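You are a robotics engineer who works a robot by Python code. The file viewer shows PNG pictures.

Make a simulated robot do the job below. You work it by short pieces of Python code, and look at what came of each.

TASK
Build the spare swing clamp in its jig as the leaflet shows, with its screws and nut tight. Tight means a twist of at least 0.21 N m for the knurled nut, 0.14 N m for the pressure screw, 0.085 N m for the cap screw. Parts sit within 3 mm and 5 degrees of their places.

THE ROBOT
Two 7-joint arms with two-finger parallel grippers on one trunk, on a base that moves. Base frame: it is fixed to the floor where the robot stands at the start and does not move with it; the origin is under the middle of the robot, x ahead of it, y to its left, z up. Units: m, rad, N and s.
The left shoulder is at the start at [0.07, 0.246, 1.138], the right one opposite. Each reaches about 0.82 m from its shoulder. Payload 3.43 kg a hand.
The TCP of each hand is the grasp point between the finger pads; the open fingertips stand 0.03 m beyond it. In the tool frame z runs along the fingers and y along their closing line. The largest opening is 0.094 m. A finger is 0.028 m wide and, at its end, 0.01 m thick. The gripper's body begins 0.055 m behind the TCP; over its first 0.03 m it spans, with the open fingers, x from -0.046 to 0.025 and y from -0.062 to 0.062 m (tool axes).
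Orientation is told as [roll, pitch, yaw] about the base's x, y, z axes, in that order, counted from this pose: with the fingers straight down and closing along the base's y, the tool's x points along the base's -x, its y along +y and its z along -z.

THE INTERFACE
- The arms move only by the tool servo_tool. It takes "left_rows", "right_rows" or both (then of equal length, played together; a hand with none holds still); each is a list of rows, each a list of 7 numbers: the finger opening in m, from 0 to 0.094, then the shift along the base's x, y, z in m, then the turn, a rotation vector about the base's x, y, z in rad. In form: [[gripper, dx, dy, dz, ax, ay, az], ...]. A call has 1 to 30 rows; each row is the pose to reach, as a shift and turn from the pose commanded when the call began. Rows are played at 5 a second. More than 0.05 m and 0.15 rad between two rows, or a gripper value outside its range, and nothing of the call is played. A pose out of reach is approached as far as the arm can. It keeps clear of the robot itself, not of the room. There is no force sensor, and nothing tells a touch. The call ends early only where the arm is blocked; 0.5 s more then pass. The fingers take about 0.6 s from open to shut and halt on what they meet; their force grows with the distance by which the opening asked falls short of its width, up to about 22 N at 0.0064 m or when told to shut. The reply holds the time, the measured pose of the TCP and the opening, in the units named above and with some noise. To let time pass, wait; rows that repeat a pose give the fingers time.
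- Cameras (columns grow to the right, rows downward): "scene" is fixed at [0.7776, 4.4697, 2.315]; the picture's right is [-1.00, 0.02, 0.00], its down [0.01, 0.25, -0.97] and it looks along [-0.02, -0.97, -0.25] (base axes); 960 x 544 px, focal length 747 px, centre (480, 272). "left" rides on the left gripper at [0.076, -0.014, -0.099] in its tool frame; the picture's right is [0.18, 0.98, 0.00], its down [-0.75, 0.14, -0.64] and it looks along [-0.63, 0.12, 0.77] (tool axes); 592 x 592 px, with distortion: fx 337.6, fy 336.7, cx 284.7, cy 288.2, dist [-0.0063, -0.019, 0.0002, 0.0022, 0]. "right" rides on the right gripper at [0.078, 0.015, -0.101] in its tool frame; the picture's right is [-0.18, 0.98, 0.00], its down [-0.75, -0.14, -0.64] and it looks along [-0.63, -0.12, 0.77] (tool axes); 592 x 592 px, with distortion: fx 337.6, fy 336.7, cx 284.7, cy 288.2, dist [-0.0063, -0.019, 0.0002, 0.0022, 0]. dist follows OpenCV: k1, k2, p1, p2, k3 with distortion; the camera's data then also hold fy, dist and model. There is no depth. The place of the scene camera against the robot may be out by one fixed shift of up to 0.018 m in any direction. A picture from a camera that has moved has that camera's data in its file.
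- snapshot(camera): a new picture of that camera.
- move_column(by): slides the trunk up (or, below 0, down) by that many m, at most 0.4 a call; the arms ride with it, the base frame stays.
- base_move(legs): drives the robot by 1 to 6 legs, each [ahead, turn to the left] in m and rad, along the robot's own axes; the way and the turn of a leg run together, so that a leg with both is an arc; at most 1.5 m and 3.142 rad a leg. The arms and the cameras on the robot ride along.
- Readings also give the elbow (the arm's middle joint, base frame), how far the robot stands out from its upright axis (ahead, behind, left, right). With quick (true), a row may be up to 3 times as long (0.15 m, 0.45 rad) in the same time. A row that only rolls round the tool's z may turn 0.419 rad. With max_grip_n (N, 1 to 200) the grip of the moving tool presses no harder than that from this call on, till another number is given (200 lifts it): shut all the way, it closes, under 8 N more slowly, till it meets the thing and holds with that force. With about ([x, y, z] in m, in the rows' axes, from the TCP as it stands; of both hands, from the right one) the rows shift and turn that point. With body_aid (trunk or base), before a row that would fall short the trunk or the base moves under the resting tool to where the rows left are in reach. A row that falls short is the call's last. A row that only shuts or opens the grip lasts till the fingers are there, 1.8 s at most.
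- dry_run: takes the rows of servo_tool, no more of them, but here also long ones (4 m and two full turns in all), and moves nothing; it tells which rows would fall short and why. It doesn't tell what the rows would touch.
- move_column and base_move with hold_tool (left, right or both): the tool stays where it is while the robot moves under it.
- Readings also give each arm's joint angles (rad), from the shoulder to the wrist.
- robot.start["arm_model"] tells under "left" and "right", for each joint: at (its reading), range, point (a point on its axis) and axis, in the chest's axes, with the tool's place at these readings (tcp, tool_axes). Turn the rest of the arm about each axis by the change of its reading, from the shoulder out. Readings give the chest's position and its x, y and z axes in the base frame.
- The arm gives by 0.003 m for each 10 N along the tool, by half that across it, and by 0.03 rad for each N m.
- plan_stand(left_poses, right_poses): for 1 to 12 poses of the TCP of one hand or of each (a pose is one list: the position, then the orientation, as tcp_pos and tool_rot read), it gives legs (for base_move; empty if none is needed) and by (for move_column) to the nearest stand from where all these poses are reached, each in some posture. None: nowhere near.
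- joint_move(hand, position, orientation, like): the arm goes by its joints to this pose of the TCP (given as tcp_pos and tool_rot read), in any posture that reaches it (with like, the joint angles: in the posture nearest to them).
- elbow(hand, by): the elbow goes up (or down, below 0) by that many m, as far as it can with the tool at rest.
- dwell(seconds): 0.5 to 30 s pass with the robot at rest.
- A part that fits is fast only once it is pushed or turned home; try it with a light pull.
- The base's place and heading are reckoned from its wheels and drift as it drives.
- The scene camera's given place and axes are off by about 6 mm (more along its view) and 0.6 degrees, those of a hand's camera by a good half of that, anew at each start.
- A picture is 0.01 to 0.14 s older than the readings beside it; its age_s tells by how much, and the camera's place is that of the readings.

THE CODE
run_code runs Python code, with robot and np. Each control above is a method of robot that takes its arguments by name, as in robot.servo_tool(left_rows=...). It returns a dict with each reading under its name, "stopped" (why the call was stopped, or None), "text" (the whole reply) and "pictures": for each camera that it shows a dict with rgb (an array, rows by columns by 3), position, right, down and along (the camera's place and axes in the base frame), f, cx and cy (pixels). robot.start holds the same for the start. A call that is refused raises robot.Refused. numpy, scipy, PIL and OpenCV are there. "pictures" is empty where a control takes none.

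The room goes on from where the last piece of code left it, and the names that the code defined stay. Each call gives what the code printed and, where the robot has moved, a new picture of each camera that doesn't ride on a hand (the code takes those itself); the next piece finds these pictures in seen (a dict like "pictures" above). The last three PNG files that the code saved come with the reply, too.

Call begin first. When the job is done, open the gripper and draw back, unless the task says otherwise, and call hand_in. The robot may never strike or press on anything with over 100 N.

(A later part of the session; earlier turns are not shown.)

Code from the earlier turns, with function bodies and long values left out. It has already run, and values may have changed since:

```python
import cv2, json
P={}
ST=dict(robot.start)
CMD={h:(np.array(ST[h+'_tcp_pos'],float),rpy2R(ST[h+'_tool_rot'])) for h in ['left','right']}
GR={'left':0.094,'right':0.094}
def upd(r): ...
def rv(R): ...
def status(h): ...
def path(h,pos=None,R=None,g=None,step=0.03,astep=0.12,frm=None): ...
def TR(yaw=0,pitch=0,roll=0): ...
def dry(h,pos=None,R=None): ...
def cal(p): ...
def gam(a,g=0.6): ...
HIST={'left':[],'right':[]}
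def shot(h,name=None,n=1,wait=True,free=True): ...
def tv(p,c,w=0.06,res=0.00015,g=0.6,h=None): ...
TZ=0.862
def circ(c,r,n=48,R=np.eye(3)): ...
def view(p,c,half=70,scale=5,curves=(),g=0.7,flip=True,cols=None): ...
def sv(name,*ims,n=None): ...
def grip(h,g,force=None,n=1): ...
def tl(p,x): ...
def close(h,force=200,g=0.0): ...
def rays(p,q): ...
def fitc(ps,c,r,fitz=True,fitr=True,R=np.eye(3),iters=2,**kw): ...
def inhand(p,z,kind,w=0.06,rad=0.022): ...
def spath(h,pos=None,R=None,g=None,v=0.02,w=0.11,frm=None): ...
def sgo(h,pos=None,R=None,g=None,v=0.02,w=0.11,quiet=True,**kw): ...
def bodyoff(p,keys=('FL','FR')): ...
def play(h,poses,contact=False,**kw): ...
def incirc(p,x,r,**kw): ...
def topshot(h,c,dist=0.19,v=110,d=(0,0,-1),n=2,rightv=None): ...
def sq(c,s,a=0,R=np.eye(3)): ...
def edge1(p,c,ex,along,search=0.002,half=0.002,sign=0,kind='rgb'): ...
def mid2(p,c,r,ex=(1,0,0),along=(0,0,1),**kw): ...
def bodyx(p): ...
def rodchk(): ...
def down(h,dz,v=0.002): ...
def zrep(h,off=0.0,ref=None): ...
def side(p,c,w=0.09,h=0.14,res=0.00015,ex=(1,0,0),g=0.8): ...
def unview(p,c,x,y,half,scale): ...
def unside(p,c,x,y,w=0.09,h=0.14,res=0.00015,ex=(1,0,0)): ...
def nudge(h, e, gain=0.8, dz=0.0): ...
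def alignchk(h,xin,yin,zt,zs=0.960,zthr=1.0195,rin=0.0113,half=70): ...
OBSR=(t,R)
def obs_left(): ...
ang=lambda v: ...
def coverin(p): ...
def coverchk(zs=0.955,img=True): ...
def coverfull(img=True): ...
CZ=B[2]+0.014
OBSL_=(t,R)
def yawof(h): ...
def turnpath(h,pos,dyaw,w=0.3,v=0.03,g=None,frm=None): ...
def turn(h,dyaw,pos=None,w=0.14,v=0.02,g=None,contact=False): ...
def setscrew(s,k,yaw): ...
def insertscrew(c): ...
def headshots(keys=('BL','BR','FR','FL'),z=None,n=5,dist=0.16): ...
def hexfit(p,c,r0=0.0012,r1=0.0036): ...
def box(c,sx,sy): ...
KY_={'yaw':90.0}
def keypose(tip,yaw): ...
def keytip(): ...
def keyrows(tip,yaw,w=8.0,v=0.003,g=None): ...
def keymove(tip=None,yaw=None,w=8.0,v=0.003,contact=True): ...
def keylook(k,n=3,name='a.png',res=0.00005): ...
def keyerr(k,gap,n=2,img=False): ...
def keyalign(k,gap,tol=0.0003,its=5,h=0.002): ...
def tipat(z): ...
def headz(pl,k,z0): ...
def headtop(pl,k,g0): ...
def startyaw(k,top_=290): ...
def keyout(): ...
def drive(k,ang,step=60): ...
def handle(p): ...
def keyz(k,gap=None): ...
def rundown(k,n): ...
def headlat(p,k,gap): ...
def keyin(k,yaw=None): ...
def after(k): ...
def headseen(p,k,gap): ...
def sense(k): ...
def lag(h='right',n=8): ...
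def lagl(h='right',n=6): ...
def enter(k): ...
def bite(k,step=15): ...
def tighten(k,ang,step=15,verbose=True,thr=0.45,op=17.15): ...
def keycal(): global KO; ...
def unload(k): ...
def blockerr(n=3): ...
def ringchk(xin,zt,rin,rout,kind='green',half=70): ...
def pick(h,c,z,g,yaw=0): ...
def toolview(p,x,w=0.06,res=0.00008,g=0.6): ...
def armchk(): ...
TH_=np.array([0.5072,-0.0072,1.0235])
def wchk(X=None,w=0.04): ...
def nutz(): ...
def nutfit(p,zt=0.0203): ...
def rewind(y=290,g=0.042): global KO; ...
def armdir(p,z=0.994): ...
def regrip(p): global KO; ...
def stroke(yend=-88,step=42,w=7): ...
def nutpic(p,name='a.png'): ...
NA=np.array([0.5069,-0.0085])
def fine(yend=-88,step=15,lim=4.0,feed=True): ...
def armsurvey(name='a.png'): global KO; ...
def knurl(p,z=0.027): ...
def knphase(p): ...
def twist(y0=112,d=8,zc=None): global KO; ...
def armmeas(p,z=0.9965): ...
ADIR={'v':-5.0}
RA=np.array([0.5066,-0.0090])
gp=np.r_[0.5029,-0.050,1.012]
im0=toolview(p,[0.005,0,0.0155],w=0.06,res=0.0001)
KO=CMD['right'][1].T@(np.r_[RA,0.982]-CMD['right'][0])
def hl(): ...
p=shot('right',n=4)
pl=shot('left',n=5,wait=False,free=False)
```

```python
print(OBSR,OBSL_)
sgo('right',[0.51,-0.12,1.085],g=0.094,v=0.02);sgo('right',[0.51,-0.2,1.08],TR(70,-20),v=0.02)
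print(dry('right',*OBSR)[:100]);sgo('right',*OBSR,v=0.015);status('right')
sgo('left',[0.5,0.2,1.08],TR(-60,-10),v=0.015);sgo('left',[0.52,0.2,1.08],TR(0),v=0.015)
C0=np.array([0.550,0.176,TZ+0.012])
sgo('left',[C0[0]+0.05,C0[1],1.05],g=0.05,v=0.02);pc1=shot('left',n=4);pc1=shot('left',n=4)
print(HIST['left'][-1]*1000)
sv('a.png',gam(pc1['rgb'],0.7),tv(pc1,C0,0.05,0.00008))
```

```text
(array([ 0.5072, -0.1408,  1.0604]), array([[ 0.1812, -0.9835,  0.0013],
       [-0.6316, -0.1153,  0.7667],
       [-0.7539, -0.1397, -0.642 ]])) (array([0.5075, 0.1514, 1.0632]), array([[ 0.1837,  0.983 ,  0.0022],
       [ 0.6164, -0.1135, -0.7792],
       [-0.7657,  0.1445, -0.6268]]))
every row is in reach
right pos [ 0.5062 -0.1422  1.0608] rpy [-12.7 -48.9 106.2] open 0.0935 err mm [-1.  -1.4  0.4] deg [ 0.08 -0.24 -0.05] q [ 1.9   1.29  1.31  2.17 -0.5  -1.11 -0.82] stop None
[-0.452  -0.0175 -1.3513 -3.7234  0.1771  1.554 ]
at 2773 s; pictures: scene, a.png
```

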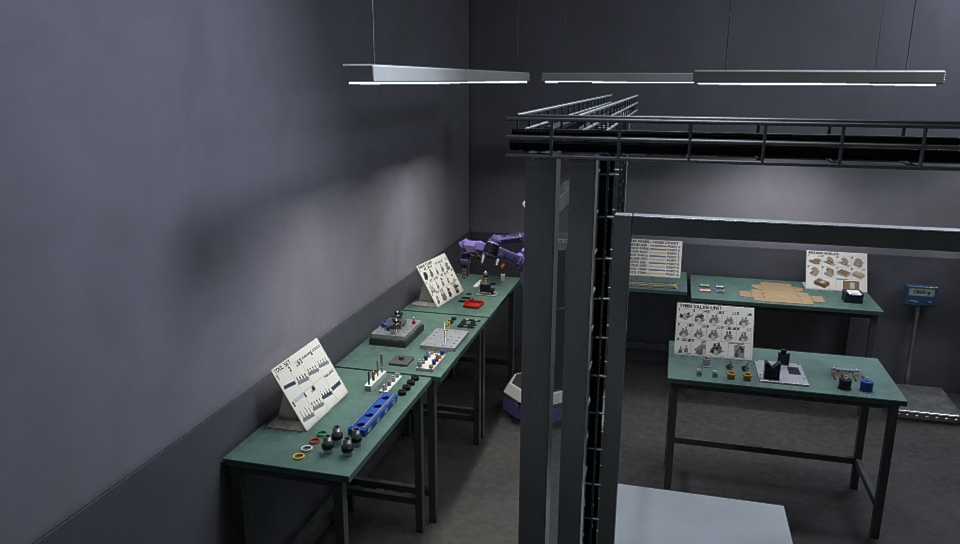

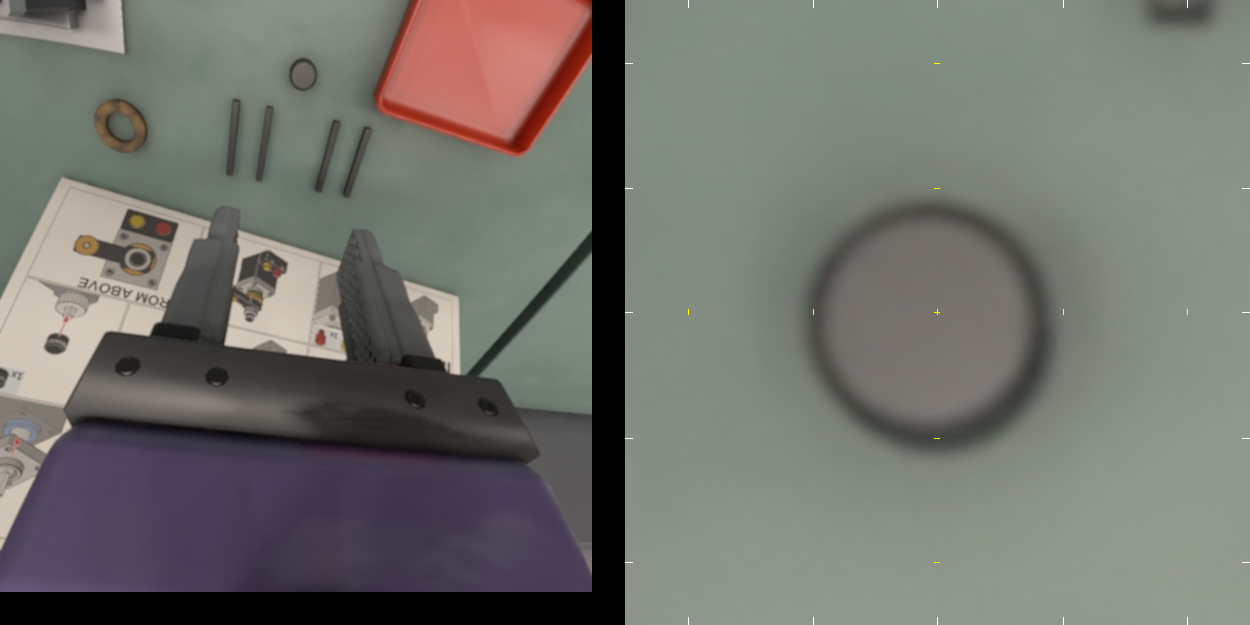

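```python
sgo('left',[C0[0],C0[1],0.945],g=0.04,v=0.015);pc2=shot('left',n=5)
f=fitc([pc1,pc2],C0+[-0.0005,0.0007,0],0.0083,kind='lum',sign=-1);print(f)
sv('a.png',view(pc2,C0,45,9,[circ(f[0],f[1],24)]),tv(pc2,f[0],0.05,0.00008))
```

```text
(array([0.5495, 0.1769, 0.8715]), np.float64(0.0082247752884892), 0.06, 102)
at 2776 s; pictures: scene, a.png
```

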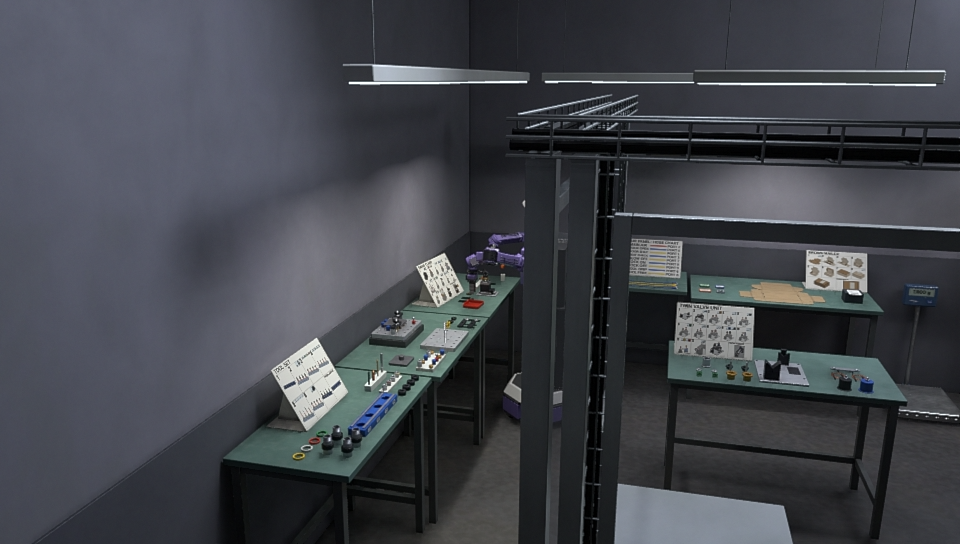

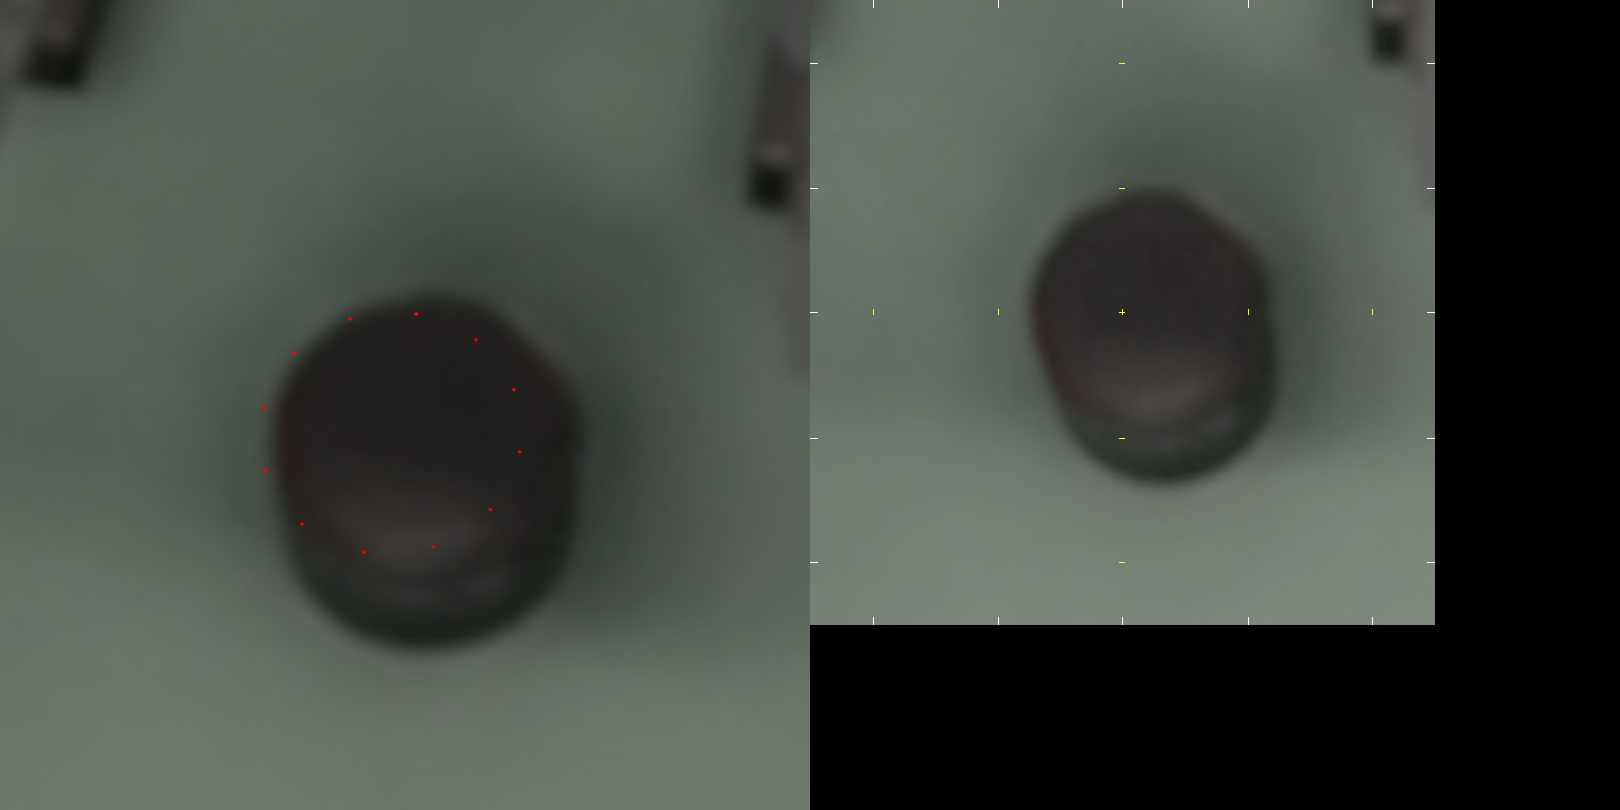

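```python
C1=np.array([0.549,0.175,TZ+0.012])
p=pick('left',C1,TZ+0.0325,0.034,0)
print(close('left'))
play('left',path('left',CMD['left'][0]+[0,0,0.012],step=0.002));q=shot('left',n=5,free=False)
zt=p['tool'][0][2]-C1[2];print(ST['left_opening'],zt)
sv('a.png',toolview(p,[0,0,zt],w=0.05),toolview(q,[0,0,zt],w=0.05))
```

```text
err above [ 0.7 -0.5 -2.8]
at [0.5497 0.1743 0.8943] tips above bench 2.3
0.0192
0.0192 0.020316990800285373
at 2784 s; pictures: scene, a.png
```

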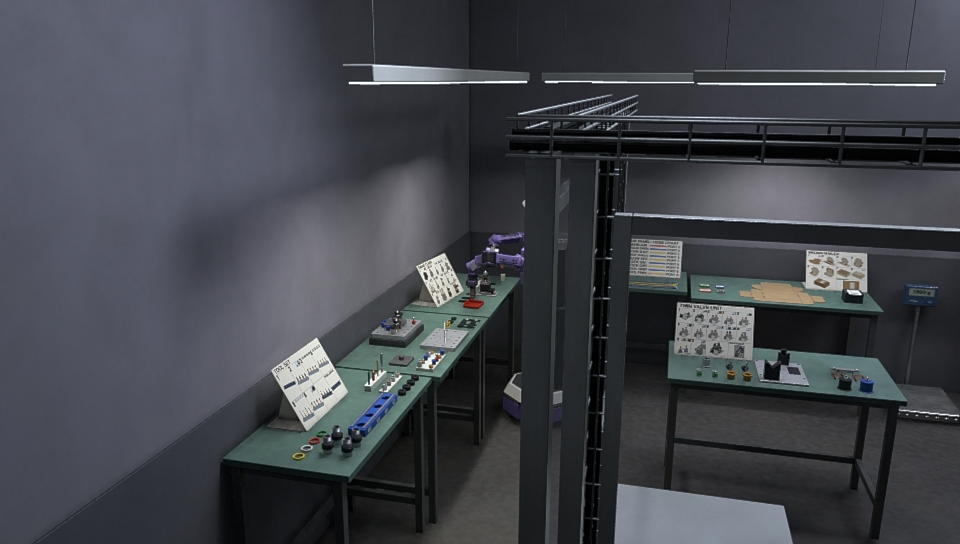

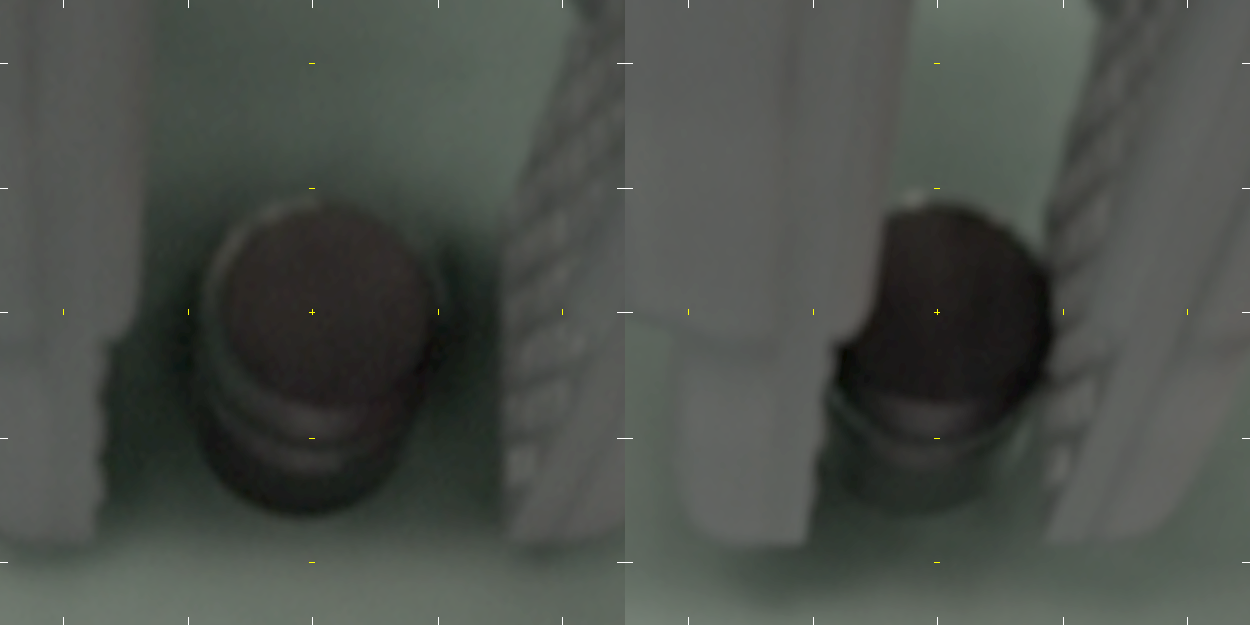

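```python
CH_=np.array([0.0011,0.0,0.0323])
sgo('left',np.r_[CMD['left'][0][:2],1.08],v=0.012)
TH2=np.array([0.5066,-0.009,1.023])
tp=TH2-TR(0)@CH_
sgo('left',[tp[0]+0.02,tp[1],1.08],v=0.015);q0=shot('left',n=4)
m=mid2(q0,TH2-[0,0,0.004],0.0047,ex=(0,1,0),half=0.0015,search=0.002);print('thread y',m)
f=fitc(q0,np.r_[TH2[:2],1.012],0.0143,kind='lum',sign=0,fitz=False,fitr=False,arcs=[(-70,70)]);print(f)
sgo('left',np.r_[tp[:2],1.08],v=0.01);play('left',path('left',np.r_[tp[:2],1.0615],step=0.002))
def capchk():
    q=shot('left',n=4,free=False);pr=shot('right',n=5,wait=False,free=False);c=tl(q,CH_);t=q['tool'][0]
    f=fitc(q,np.r_[TH2[:2],1.001],0.0148,kind='lum',sign=0,fitz=False,fitr=False,arcs=[(110,250)])
    print('cap-TH',((c-TH2)*1000).round(2),'nut base - cap',((f[0]-c)[:2]*1000).round(2),'open',ST['left_opening'],'z',t[2].round(4),'cmd',CMD['left'][0].round(4))
    sv('a.png',view(q,np.r_[c[:2],1.02],60,7,[circ(c,0.0093),circ(np.r_[c[:2],1.012],0.0143),circ(np.r_[c[:2],1.012],0.0048,24)]),side(pr,np.r_[TH2[:2],1.02],h=0.05,w=0.05,res=0.00006,ex=(1,0,0),g=0.6))
    return q,pr
q,pr=capchk();sv('b.png',view(q0,TH2,60,7,[circ(TH2,0.0045,24),circ(np.r_[TH2[:2],1.012],0.0143)]))
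```

```text
thread y (-0.0013168779349027851, 0.009757102132881418)
(array([ 0.5066, -0.009 ,  1.012 ]), 0.0143, 0.094, 16)
cap-TH [-0.78 -0.66  3.91] nut base - cap [-0.07  0.14] open 0.0192 z 1.0592 cmd [ 0.5077 -0.009   1.0615]
at 2797 s; pictures: scene, a.png, b.png
```

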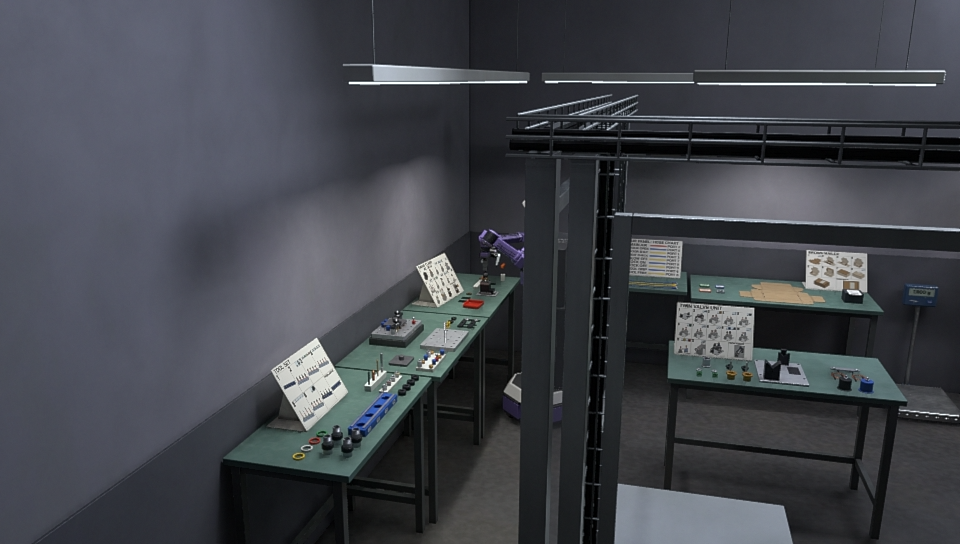

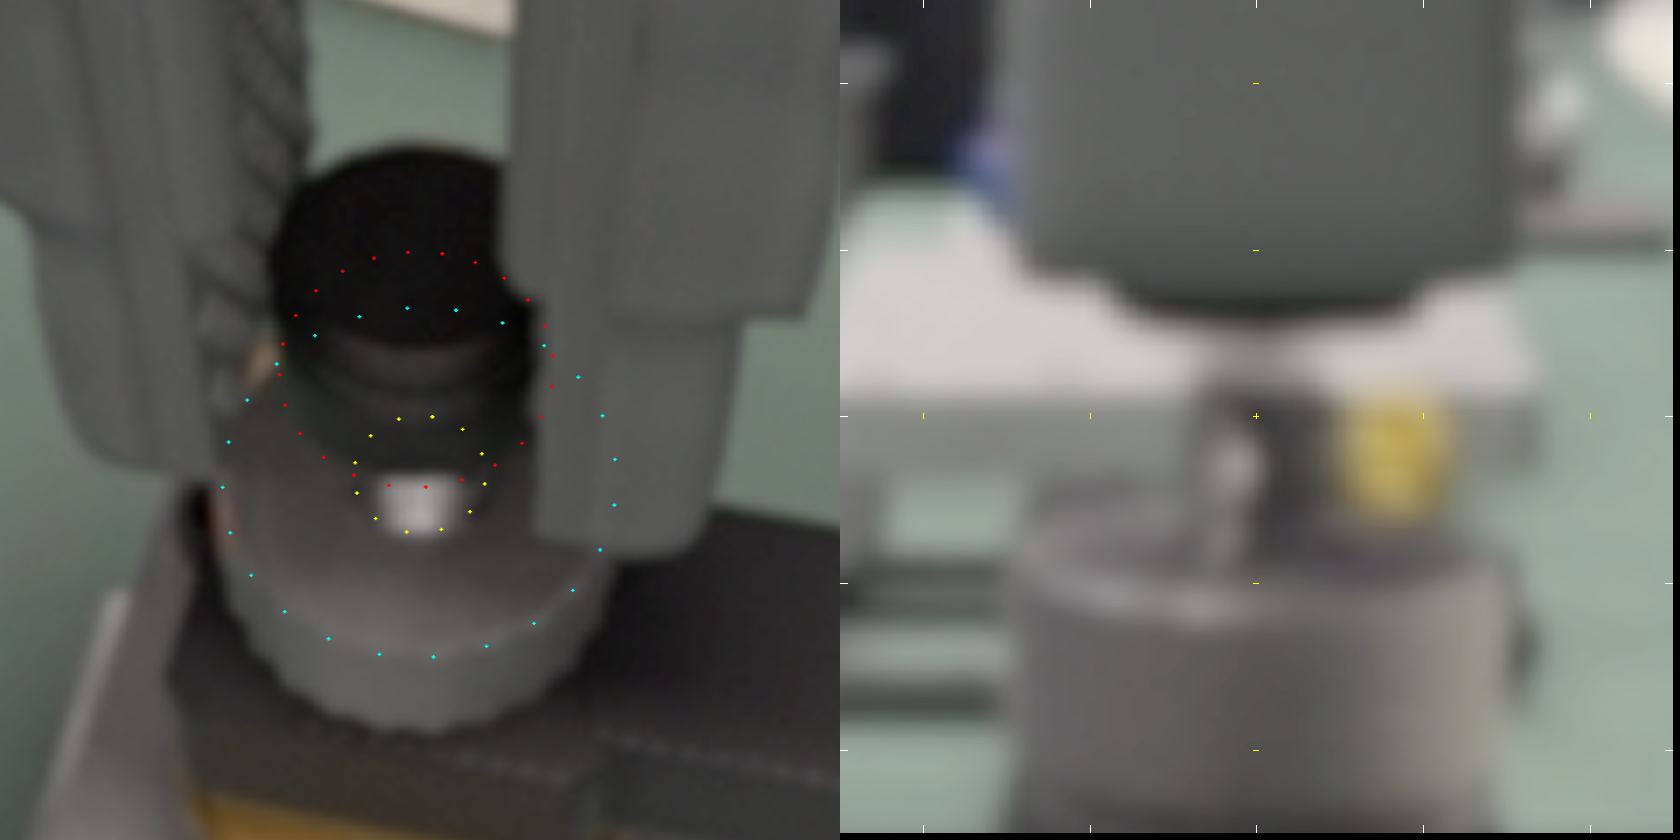

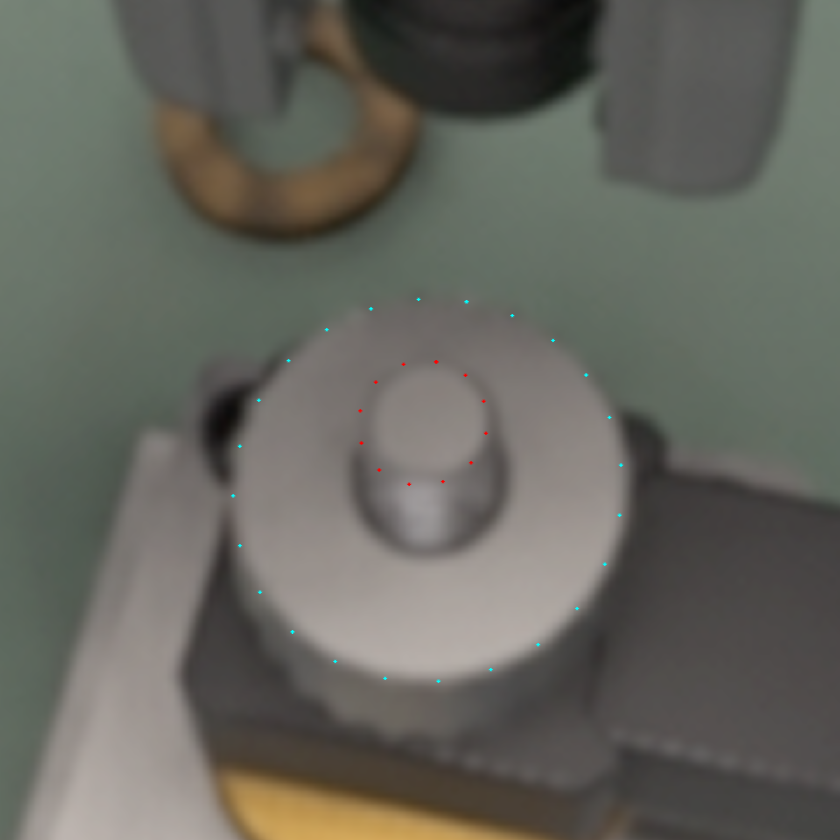

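```python
CMD['left']=(CMD['left'][0]-[0,0,0.002],CMD['left'][1]);HIST['left']=[]
for i in range(9):
    down('left',0.002,v=0.001);p=zrep('left',0.0323,1.012)
    if p['tool'][0][2]-CMD['left'][0][2]>0.003:break
q,pr=capchk()
```

```text
z meas 14.1 cmd 13.2 dxy [ 0.8 -0.6] open 0.0192
z meas 11.2 cmd 11.2 dxy [ 0.4 -0.9] open 0.0192
z meas 10.8 cmd 9.2 dxy [-0.1 -0.7] open 0.0192
z meas 7.6 cmd 7.2 dxy [-0.4  0.2] open 0.0192
z meas 5.2 cmd 5.2 dxy [-0.7 -0.3] open 0.0192
z meas 3.2 cmd 3.2 dxy [-0.  -0.8] open 0.0192
z meas 2.3 cmd 1.2 dxy [-0.1 -0.9] open 0.0192
z meas 2.2 cmd -0.8 dxy [-0.3 -1.1] open 0.0192
z meas 2.4 cmd -2.8 dxy [-0.6 -0. ] open 0.0192
cap-TH [-0.48  0.   -8.66] nut base - cap [-0.02  0.31] open 0.0192 z 1.0466 cmd [ 0.5077 -0.009   1.0415]
at 2808 s; pictures: scene, a.png
```

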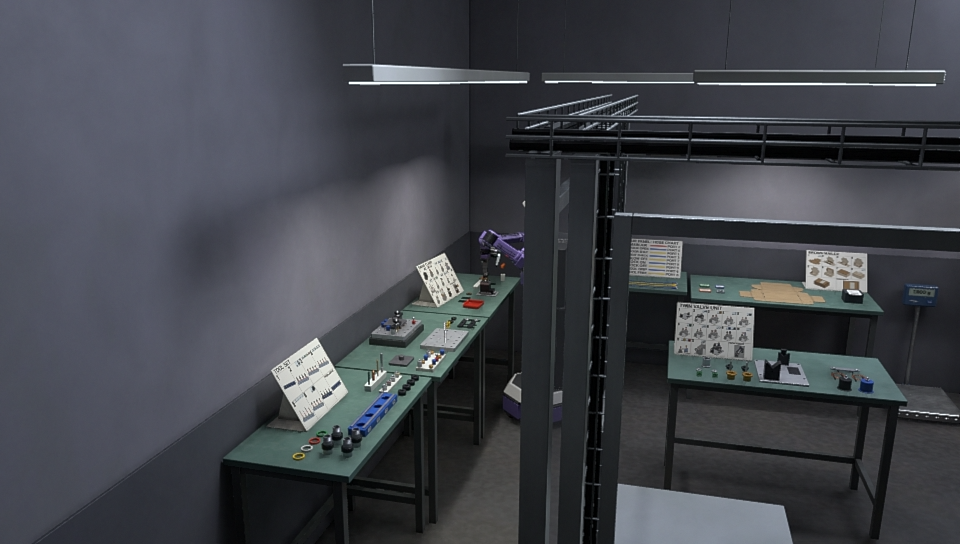

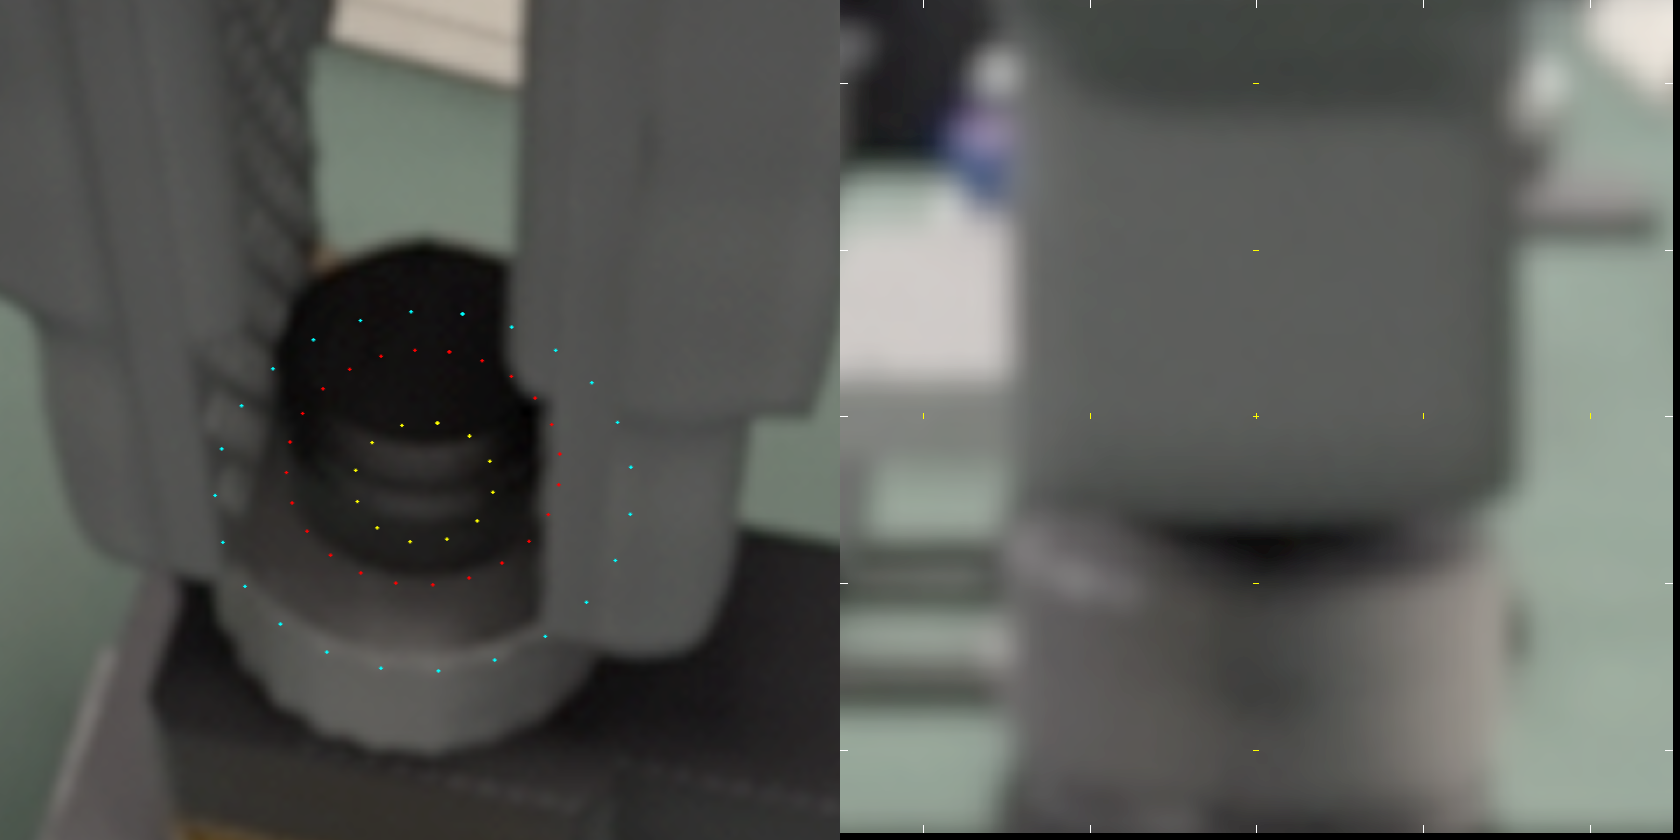

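```python
for i in range(2):
    down('left',0.0015,v=0.001);p=zrep('left',0.0323,1.012)
im0=toolview(p,[0,0,0.0203],w=0.05)
down('left',-0.008,v=0.001);p=zrep('left',0.0323,1.012)
for i in range(3):
    down('left',-0.0008,v=0.001);p=zrep('left',0.0323,1.012)
q,pr=capchk();sv('b.png',im0,toolview(q,[0,0,0.0203],w=0.05))
```

```text
z meas 2.2 cmd -4.3 dxy [-0.3 -0.1] open 0.0192
z meas 1.0 cmd -5.8 dxy [ 0.1 -0.3] open 0.0192
z meas 2.5 cmd 2.2 dxy [-0.4 -0.8] open 0.0192
z meas 2.5 cmd 3.0 dxy [-0.3 -0.8] open 0.0192
z meas 2.6 cmd 3.8 dxy [-0.  -0.9] open 0.0192
z meas 5.0 cmd 4.6 dxy [-0.1 -1.3] open 0.0192
cap-TH [-0.08 -1.15 -6.34] nut base - cap [-0.4   0.23] open 0.0192 z 1.049 cmd [ 0.5077 -0.009   1.0489]
at 2816 s; pictures: scene, a.png, b.png
```

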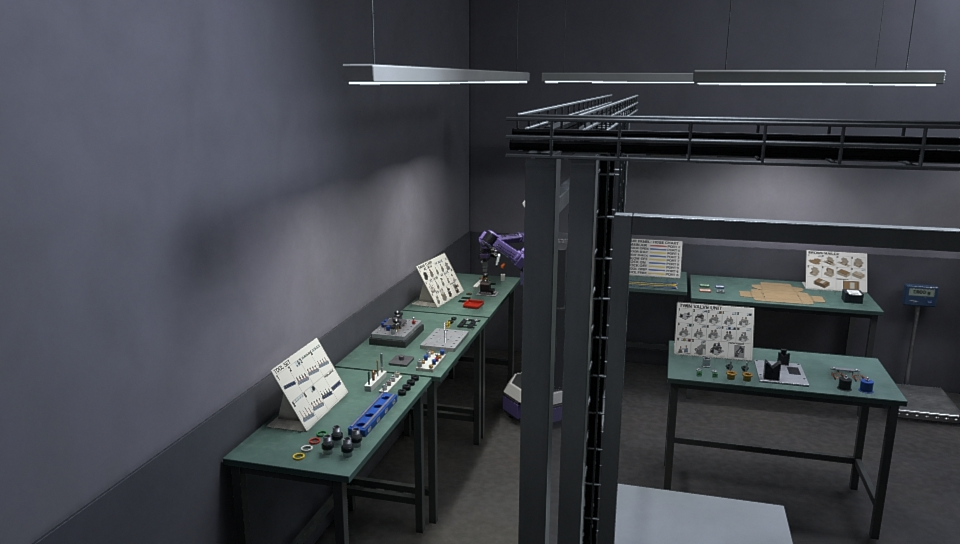

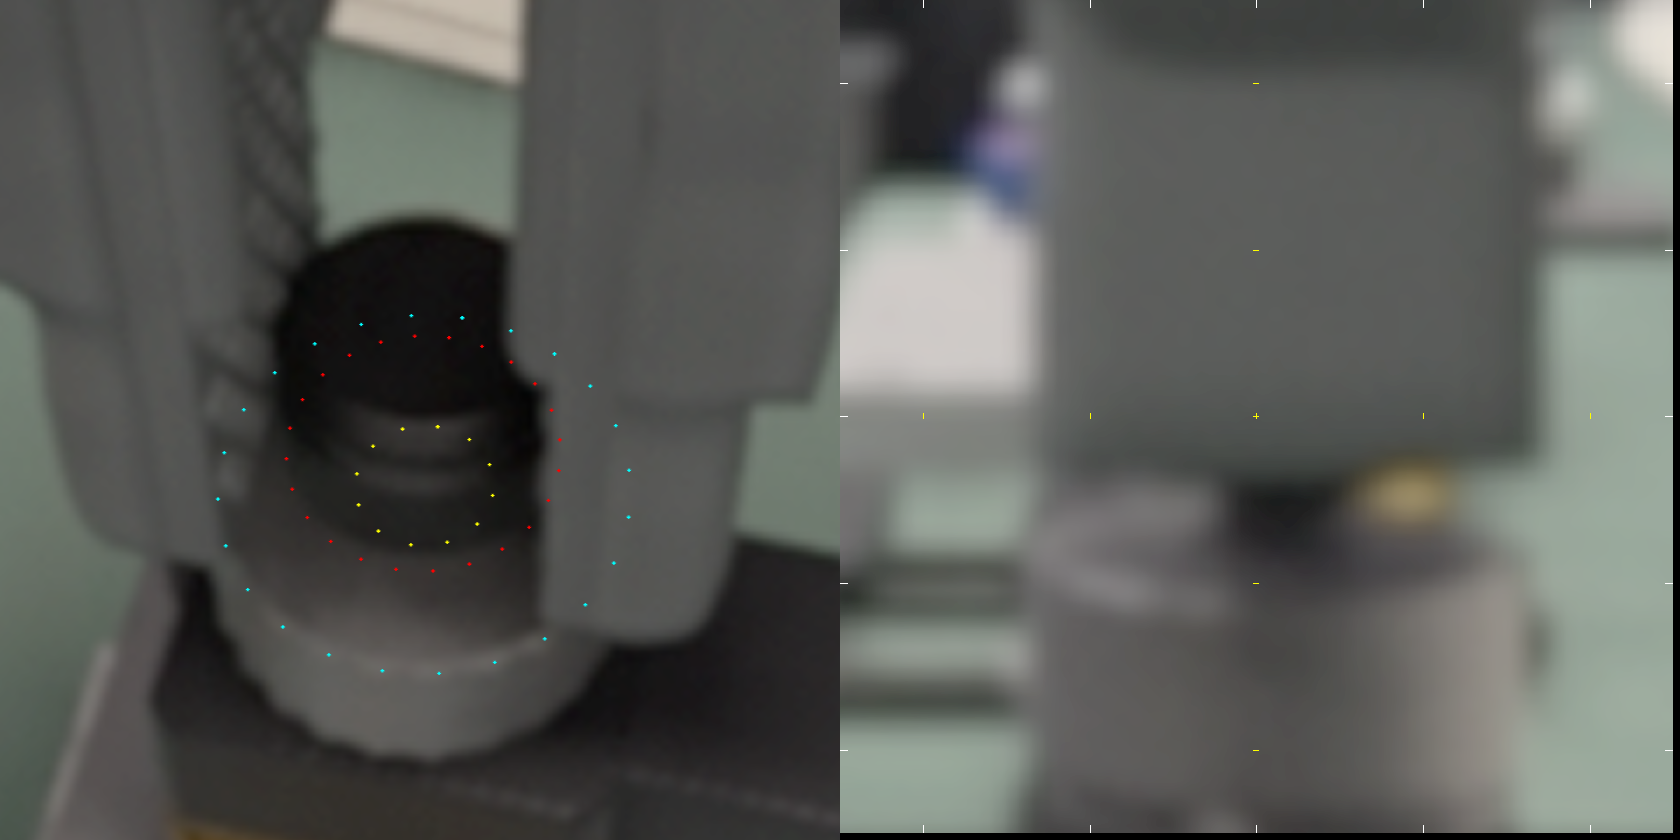

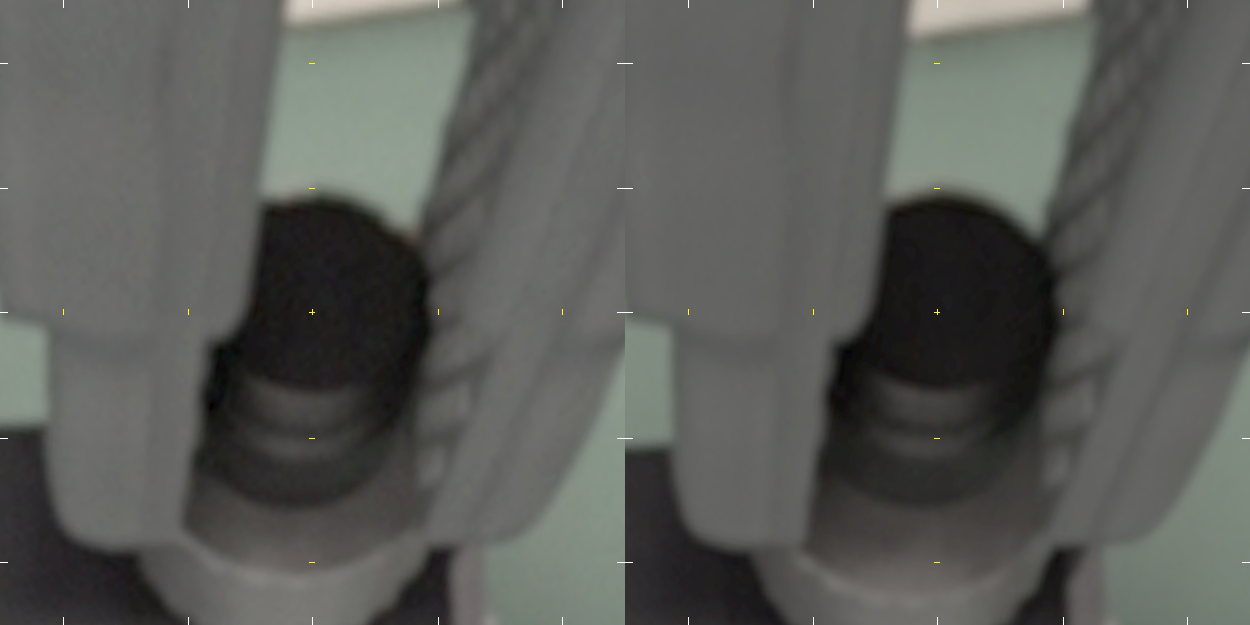

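```python
down('left',0.007,v=0.001);p=zrep('left',0.0323,1.012)
down('left',-0.003,v=0.001);grip('left',0.026);upd(robot.dwell(seconds=0.5));grip('left',0.04)
sgo('left',np.r_[CMD['left'][0][:2],1.075],v=0.01)
pr=shot('right',n=6,free=False);q=shot('left',n=4)
P['cap1']=pr
sv('a.png',side(pr,np.r_[TH2[:2],1.015],h=0.05,w=0.05,res=0.00006,ex=(1,0,0),g=0.6),view(q,np.r_[TH2[:2],1.02],50,8))
def crop(k,u,v,hw,s):
    a=P[k]['rgb'][::-1,::-1][v-hw:v+hw,u-hw:u+hw];return cv2.resize(gam(np.ascontiguousarray(a),0.7),None,fx=s,fy=s,interpolation=cv2.INTER_CUBIC)
sv('b.png',crop('F13',308,335,35,9),crop('F10',298,390,50,6),crop('F10',347,313,25,12))
```

```text
z meas 1.0 cmd -2.4 dxy [-0.3 -1.1] open 0.0192
at 2823 s; pictures: scene, a.png, b.png
```

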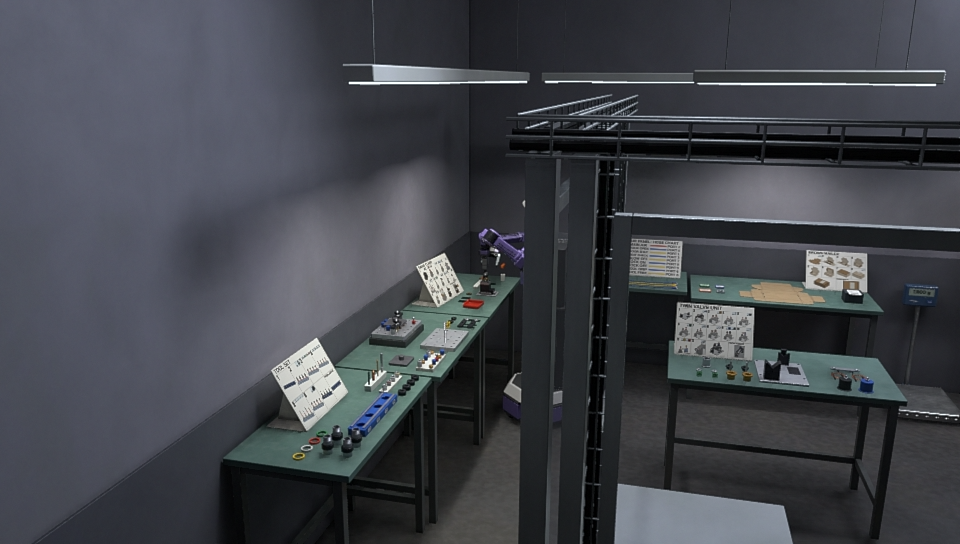

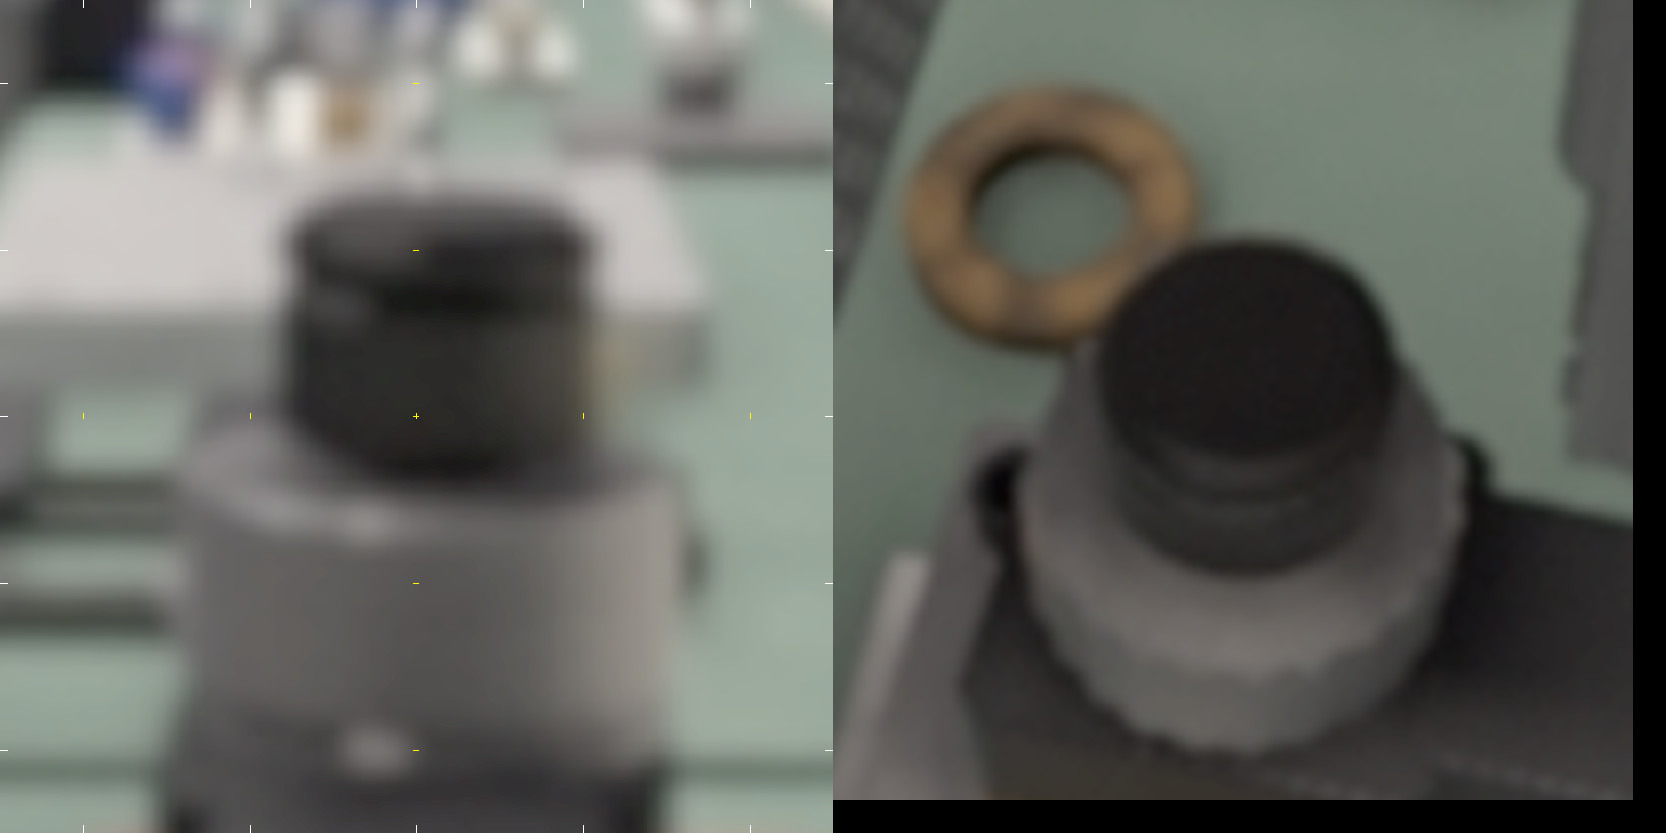

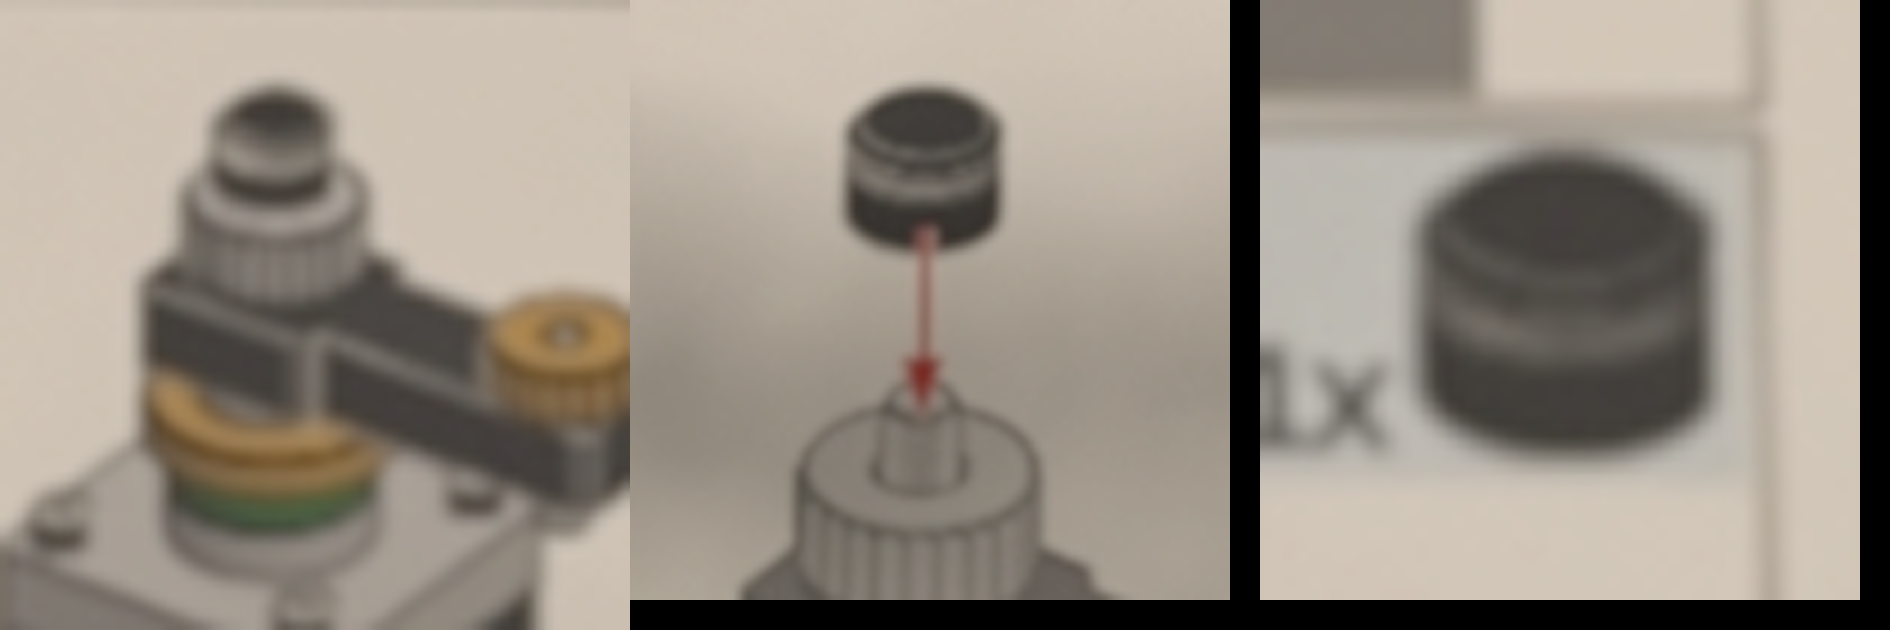

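```python
import inspect
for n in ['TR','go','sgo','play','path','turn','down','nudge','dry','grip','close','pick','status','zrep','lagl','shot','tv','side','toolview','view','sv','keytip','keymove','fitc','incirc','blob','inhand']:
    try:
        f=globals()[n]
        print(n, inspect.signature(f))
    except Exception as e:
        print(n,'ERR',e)
print(status('left')); print(status('right'))
print(CMD, GR)
```

```text
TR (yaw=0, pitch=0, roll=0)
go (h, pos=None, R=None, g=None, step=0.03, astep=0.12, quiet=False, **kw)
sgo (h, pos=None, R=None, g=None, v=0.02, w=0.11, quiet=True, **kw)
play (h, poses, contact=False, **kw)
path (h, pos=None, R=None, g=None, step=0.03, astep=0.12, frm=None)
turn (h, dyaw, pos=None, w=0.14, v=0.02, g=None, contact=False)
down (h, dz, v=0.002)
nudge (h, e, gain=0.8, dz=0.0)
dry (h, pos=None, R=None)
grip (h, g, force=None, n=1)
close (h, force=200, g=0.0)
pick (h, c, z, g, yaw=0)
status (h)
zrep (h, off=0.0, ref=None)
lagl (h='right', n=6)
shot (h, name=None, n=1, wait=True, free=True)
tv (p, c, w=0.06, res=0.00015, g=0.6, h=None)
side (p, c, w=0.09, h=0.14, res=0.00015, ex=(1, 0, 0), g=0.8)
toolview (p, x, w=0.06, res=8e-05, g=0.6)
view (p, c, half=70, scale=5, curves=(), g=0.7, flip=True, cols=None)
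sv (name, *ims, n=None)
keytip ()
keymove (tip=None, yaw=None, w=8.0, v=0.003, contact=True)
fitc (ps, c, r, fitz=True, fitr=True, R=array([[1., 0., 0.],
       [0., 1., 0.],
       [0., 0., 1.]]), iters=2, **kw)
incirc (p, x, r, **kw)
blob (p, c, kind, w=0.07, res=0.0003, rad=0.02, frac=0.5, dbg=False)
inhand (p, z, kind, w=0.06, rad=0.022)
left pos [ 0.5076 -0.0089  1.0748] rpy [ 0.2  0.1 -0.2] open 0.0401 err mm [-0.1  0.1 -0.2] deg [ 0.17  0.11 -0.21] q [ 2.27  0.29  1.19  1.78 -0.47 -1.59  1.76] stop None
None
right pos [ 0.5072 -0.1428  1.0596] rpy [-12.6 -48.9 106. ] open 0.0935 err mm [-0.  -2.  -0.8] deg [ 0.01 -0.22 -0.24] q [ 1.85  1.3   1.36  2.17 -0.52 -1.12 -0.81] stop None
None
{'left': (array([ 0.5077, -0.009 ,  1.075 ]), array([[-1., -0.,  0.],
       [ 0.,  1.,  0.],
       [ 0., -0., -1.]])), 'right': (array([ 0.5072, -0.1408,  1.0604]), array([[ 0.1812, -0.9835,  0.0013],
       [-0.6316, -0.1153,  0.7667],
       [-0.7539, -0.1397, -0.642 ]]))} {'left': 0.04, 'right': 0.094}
at 2823 s; pictures: none, as the robot has not moved
```

```python
pr=shot('right','cap2',n=2)
pl=shot('left','cap2l',n=1)
a=side(pr,(0.5066,-0.009,1.01),w=0.07,h=0.07,res=0.0001,ex=(1,0,0))
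from PIL import Image
sv('a.png',a, pr['rgb'], pl['rgb'])
```

```text
at 2824 s; pictures: scene
```

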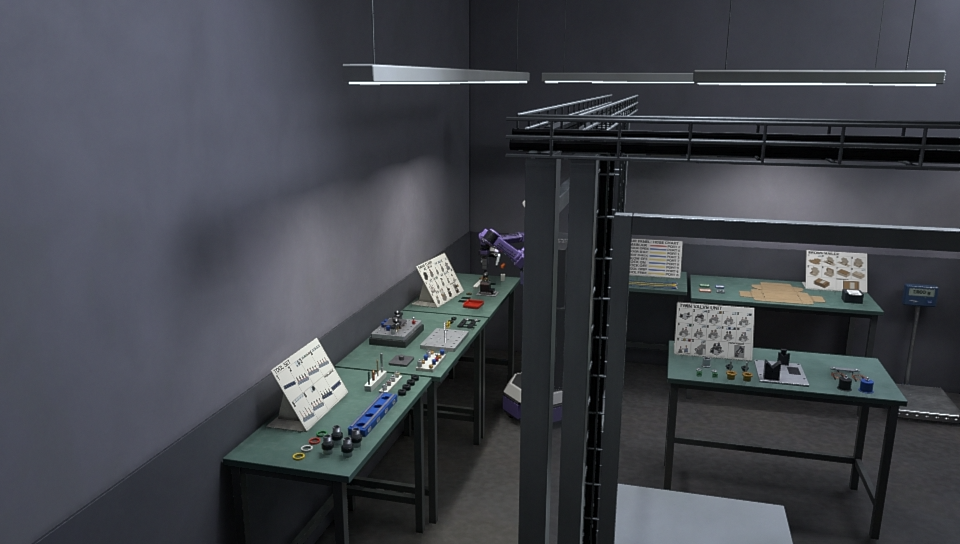

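```python
import os
print(os.getcwd(), [f for f in os.listdir('.') if f.startswith('a')][:10])
print(type(a), getattr(a,'shape',None), getattr(a,'size',None))
sv('a1',a)
sv('a2',pr['rgb'],pl['rgb'])
print([f for f in os.listdir('.') if f.startswith('a')][:20])
```

```text
/workdir/runs/start0 ['a.png']
<class 'numpy.ndarray'> (700, 700, 3) 1470000
Traceback (most recent call last):
  File "code219", line 4, in <module>
    sv('a1',a)
    ~~^^^^^^^^
  File "code32", line 19, in sv
    Image.fromarray(np.vstack([np.hstack(ims[i:i+n]) for i in range(0,len(ims),n)])).save(name)
    ~~~~~~~~~~~~~~~~~~~~~~~~~~~~~~~~~~~~~~~~~~~~~~~~~~~~~~~~~~~~~~~~~~~~~~~~~~~~~~~~~~~~~^^^^^^
ValueError: unknown file extension:
at 2824 s; pictures: none, as the robot has not moved
```

```python
sv('b1.png',a)
sv('b2.png',pr['rgb'],pl['rgb'])
print(os.listdir('.')[:5], len(os.listdir('.')))
```

```text
['now.json', '.link', '.new', 'a.png', 'g.png'] 16
at 2824 s; pictures: b1.png, b2.png
```

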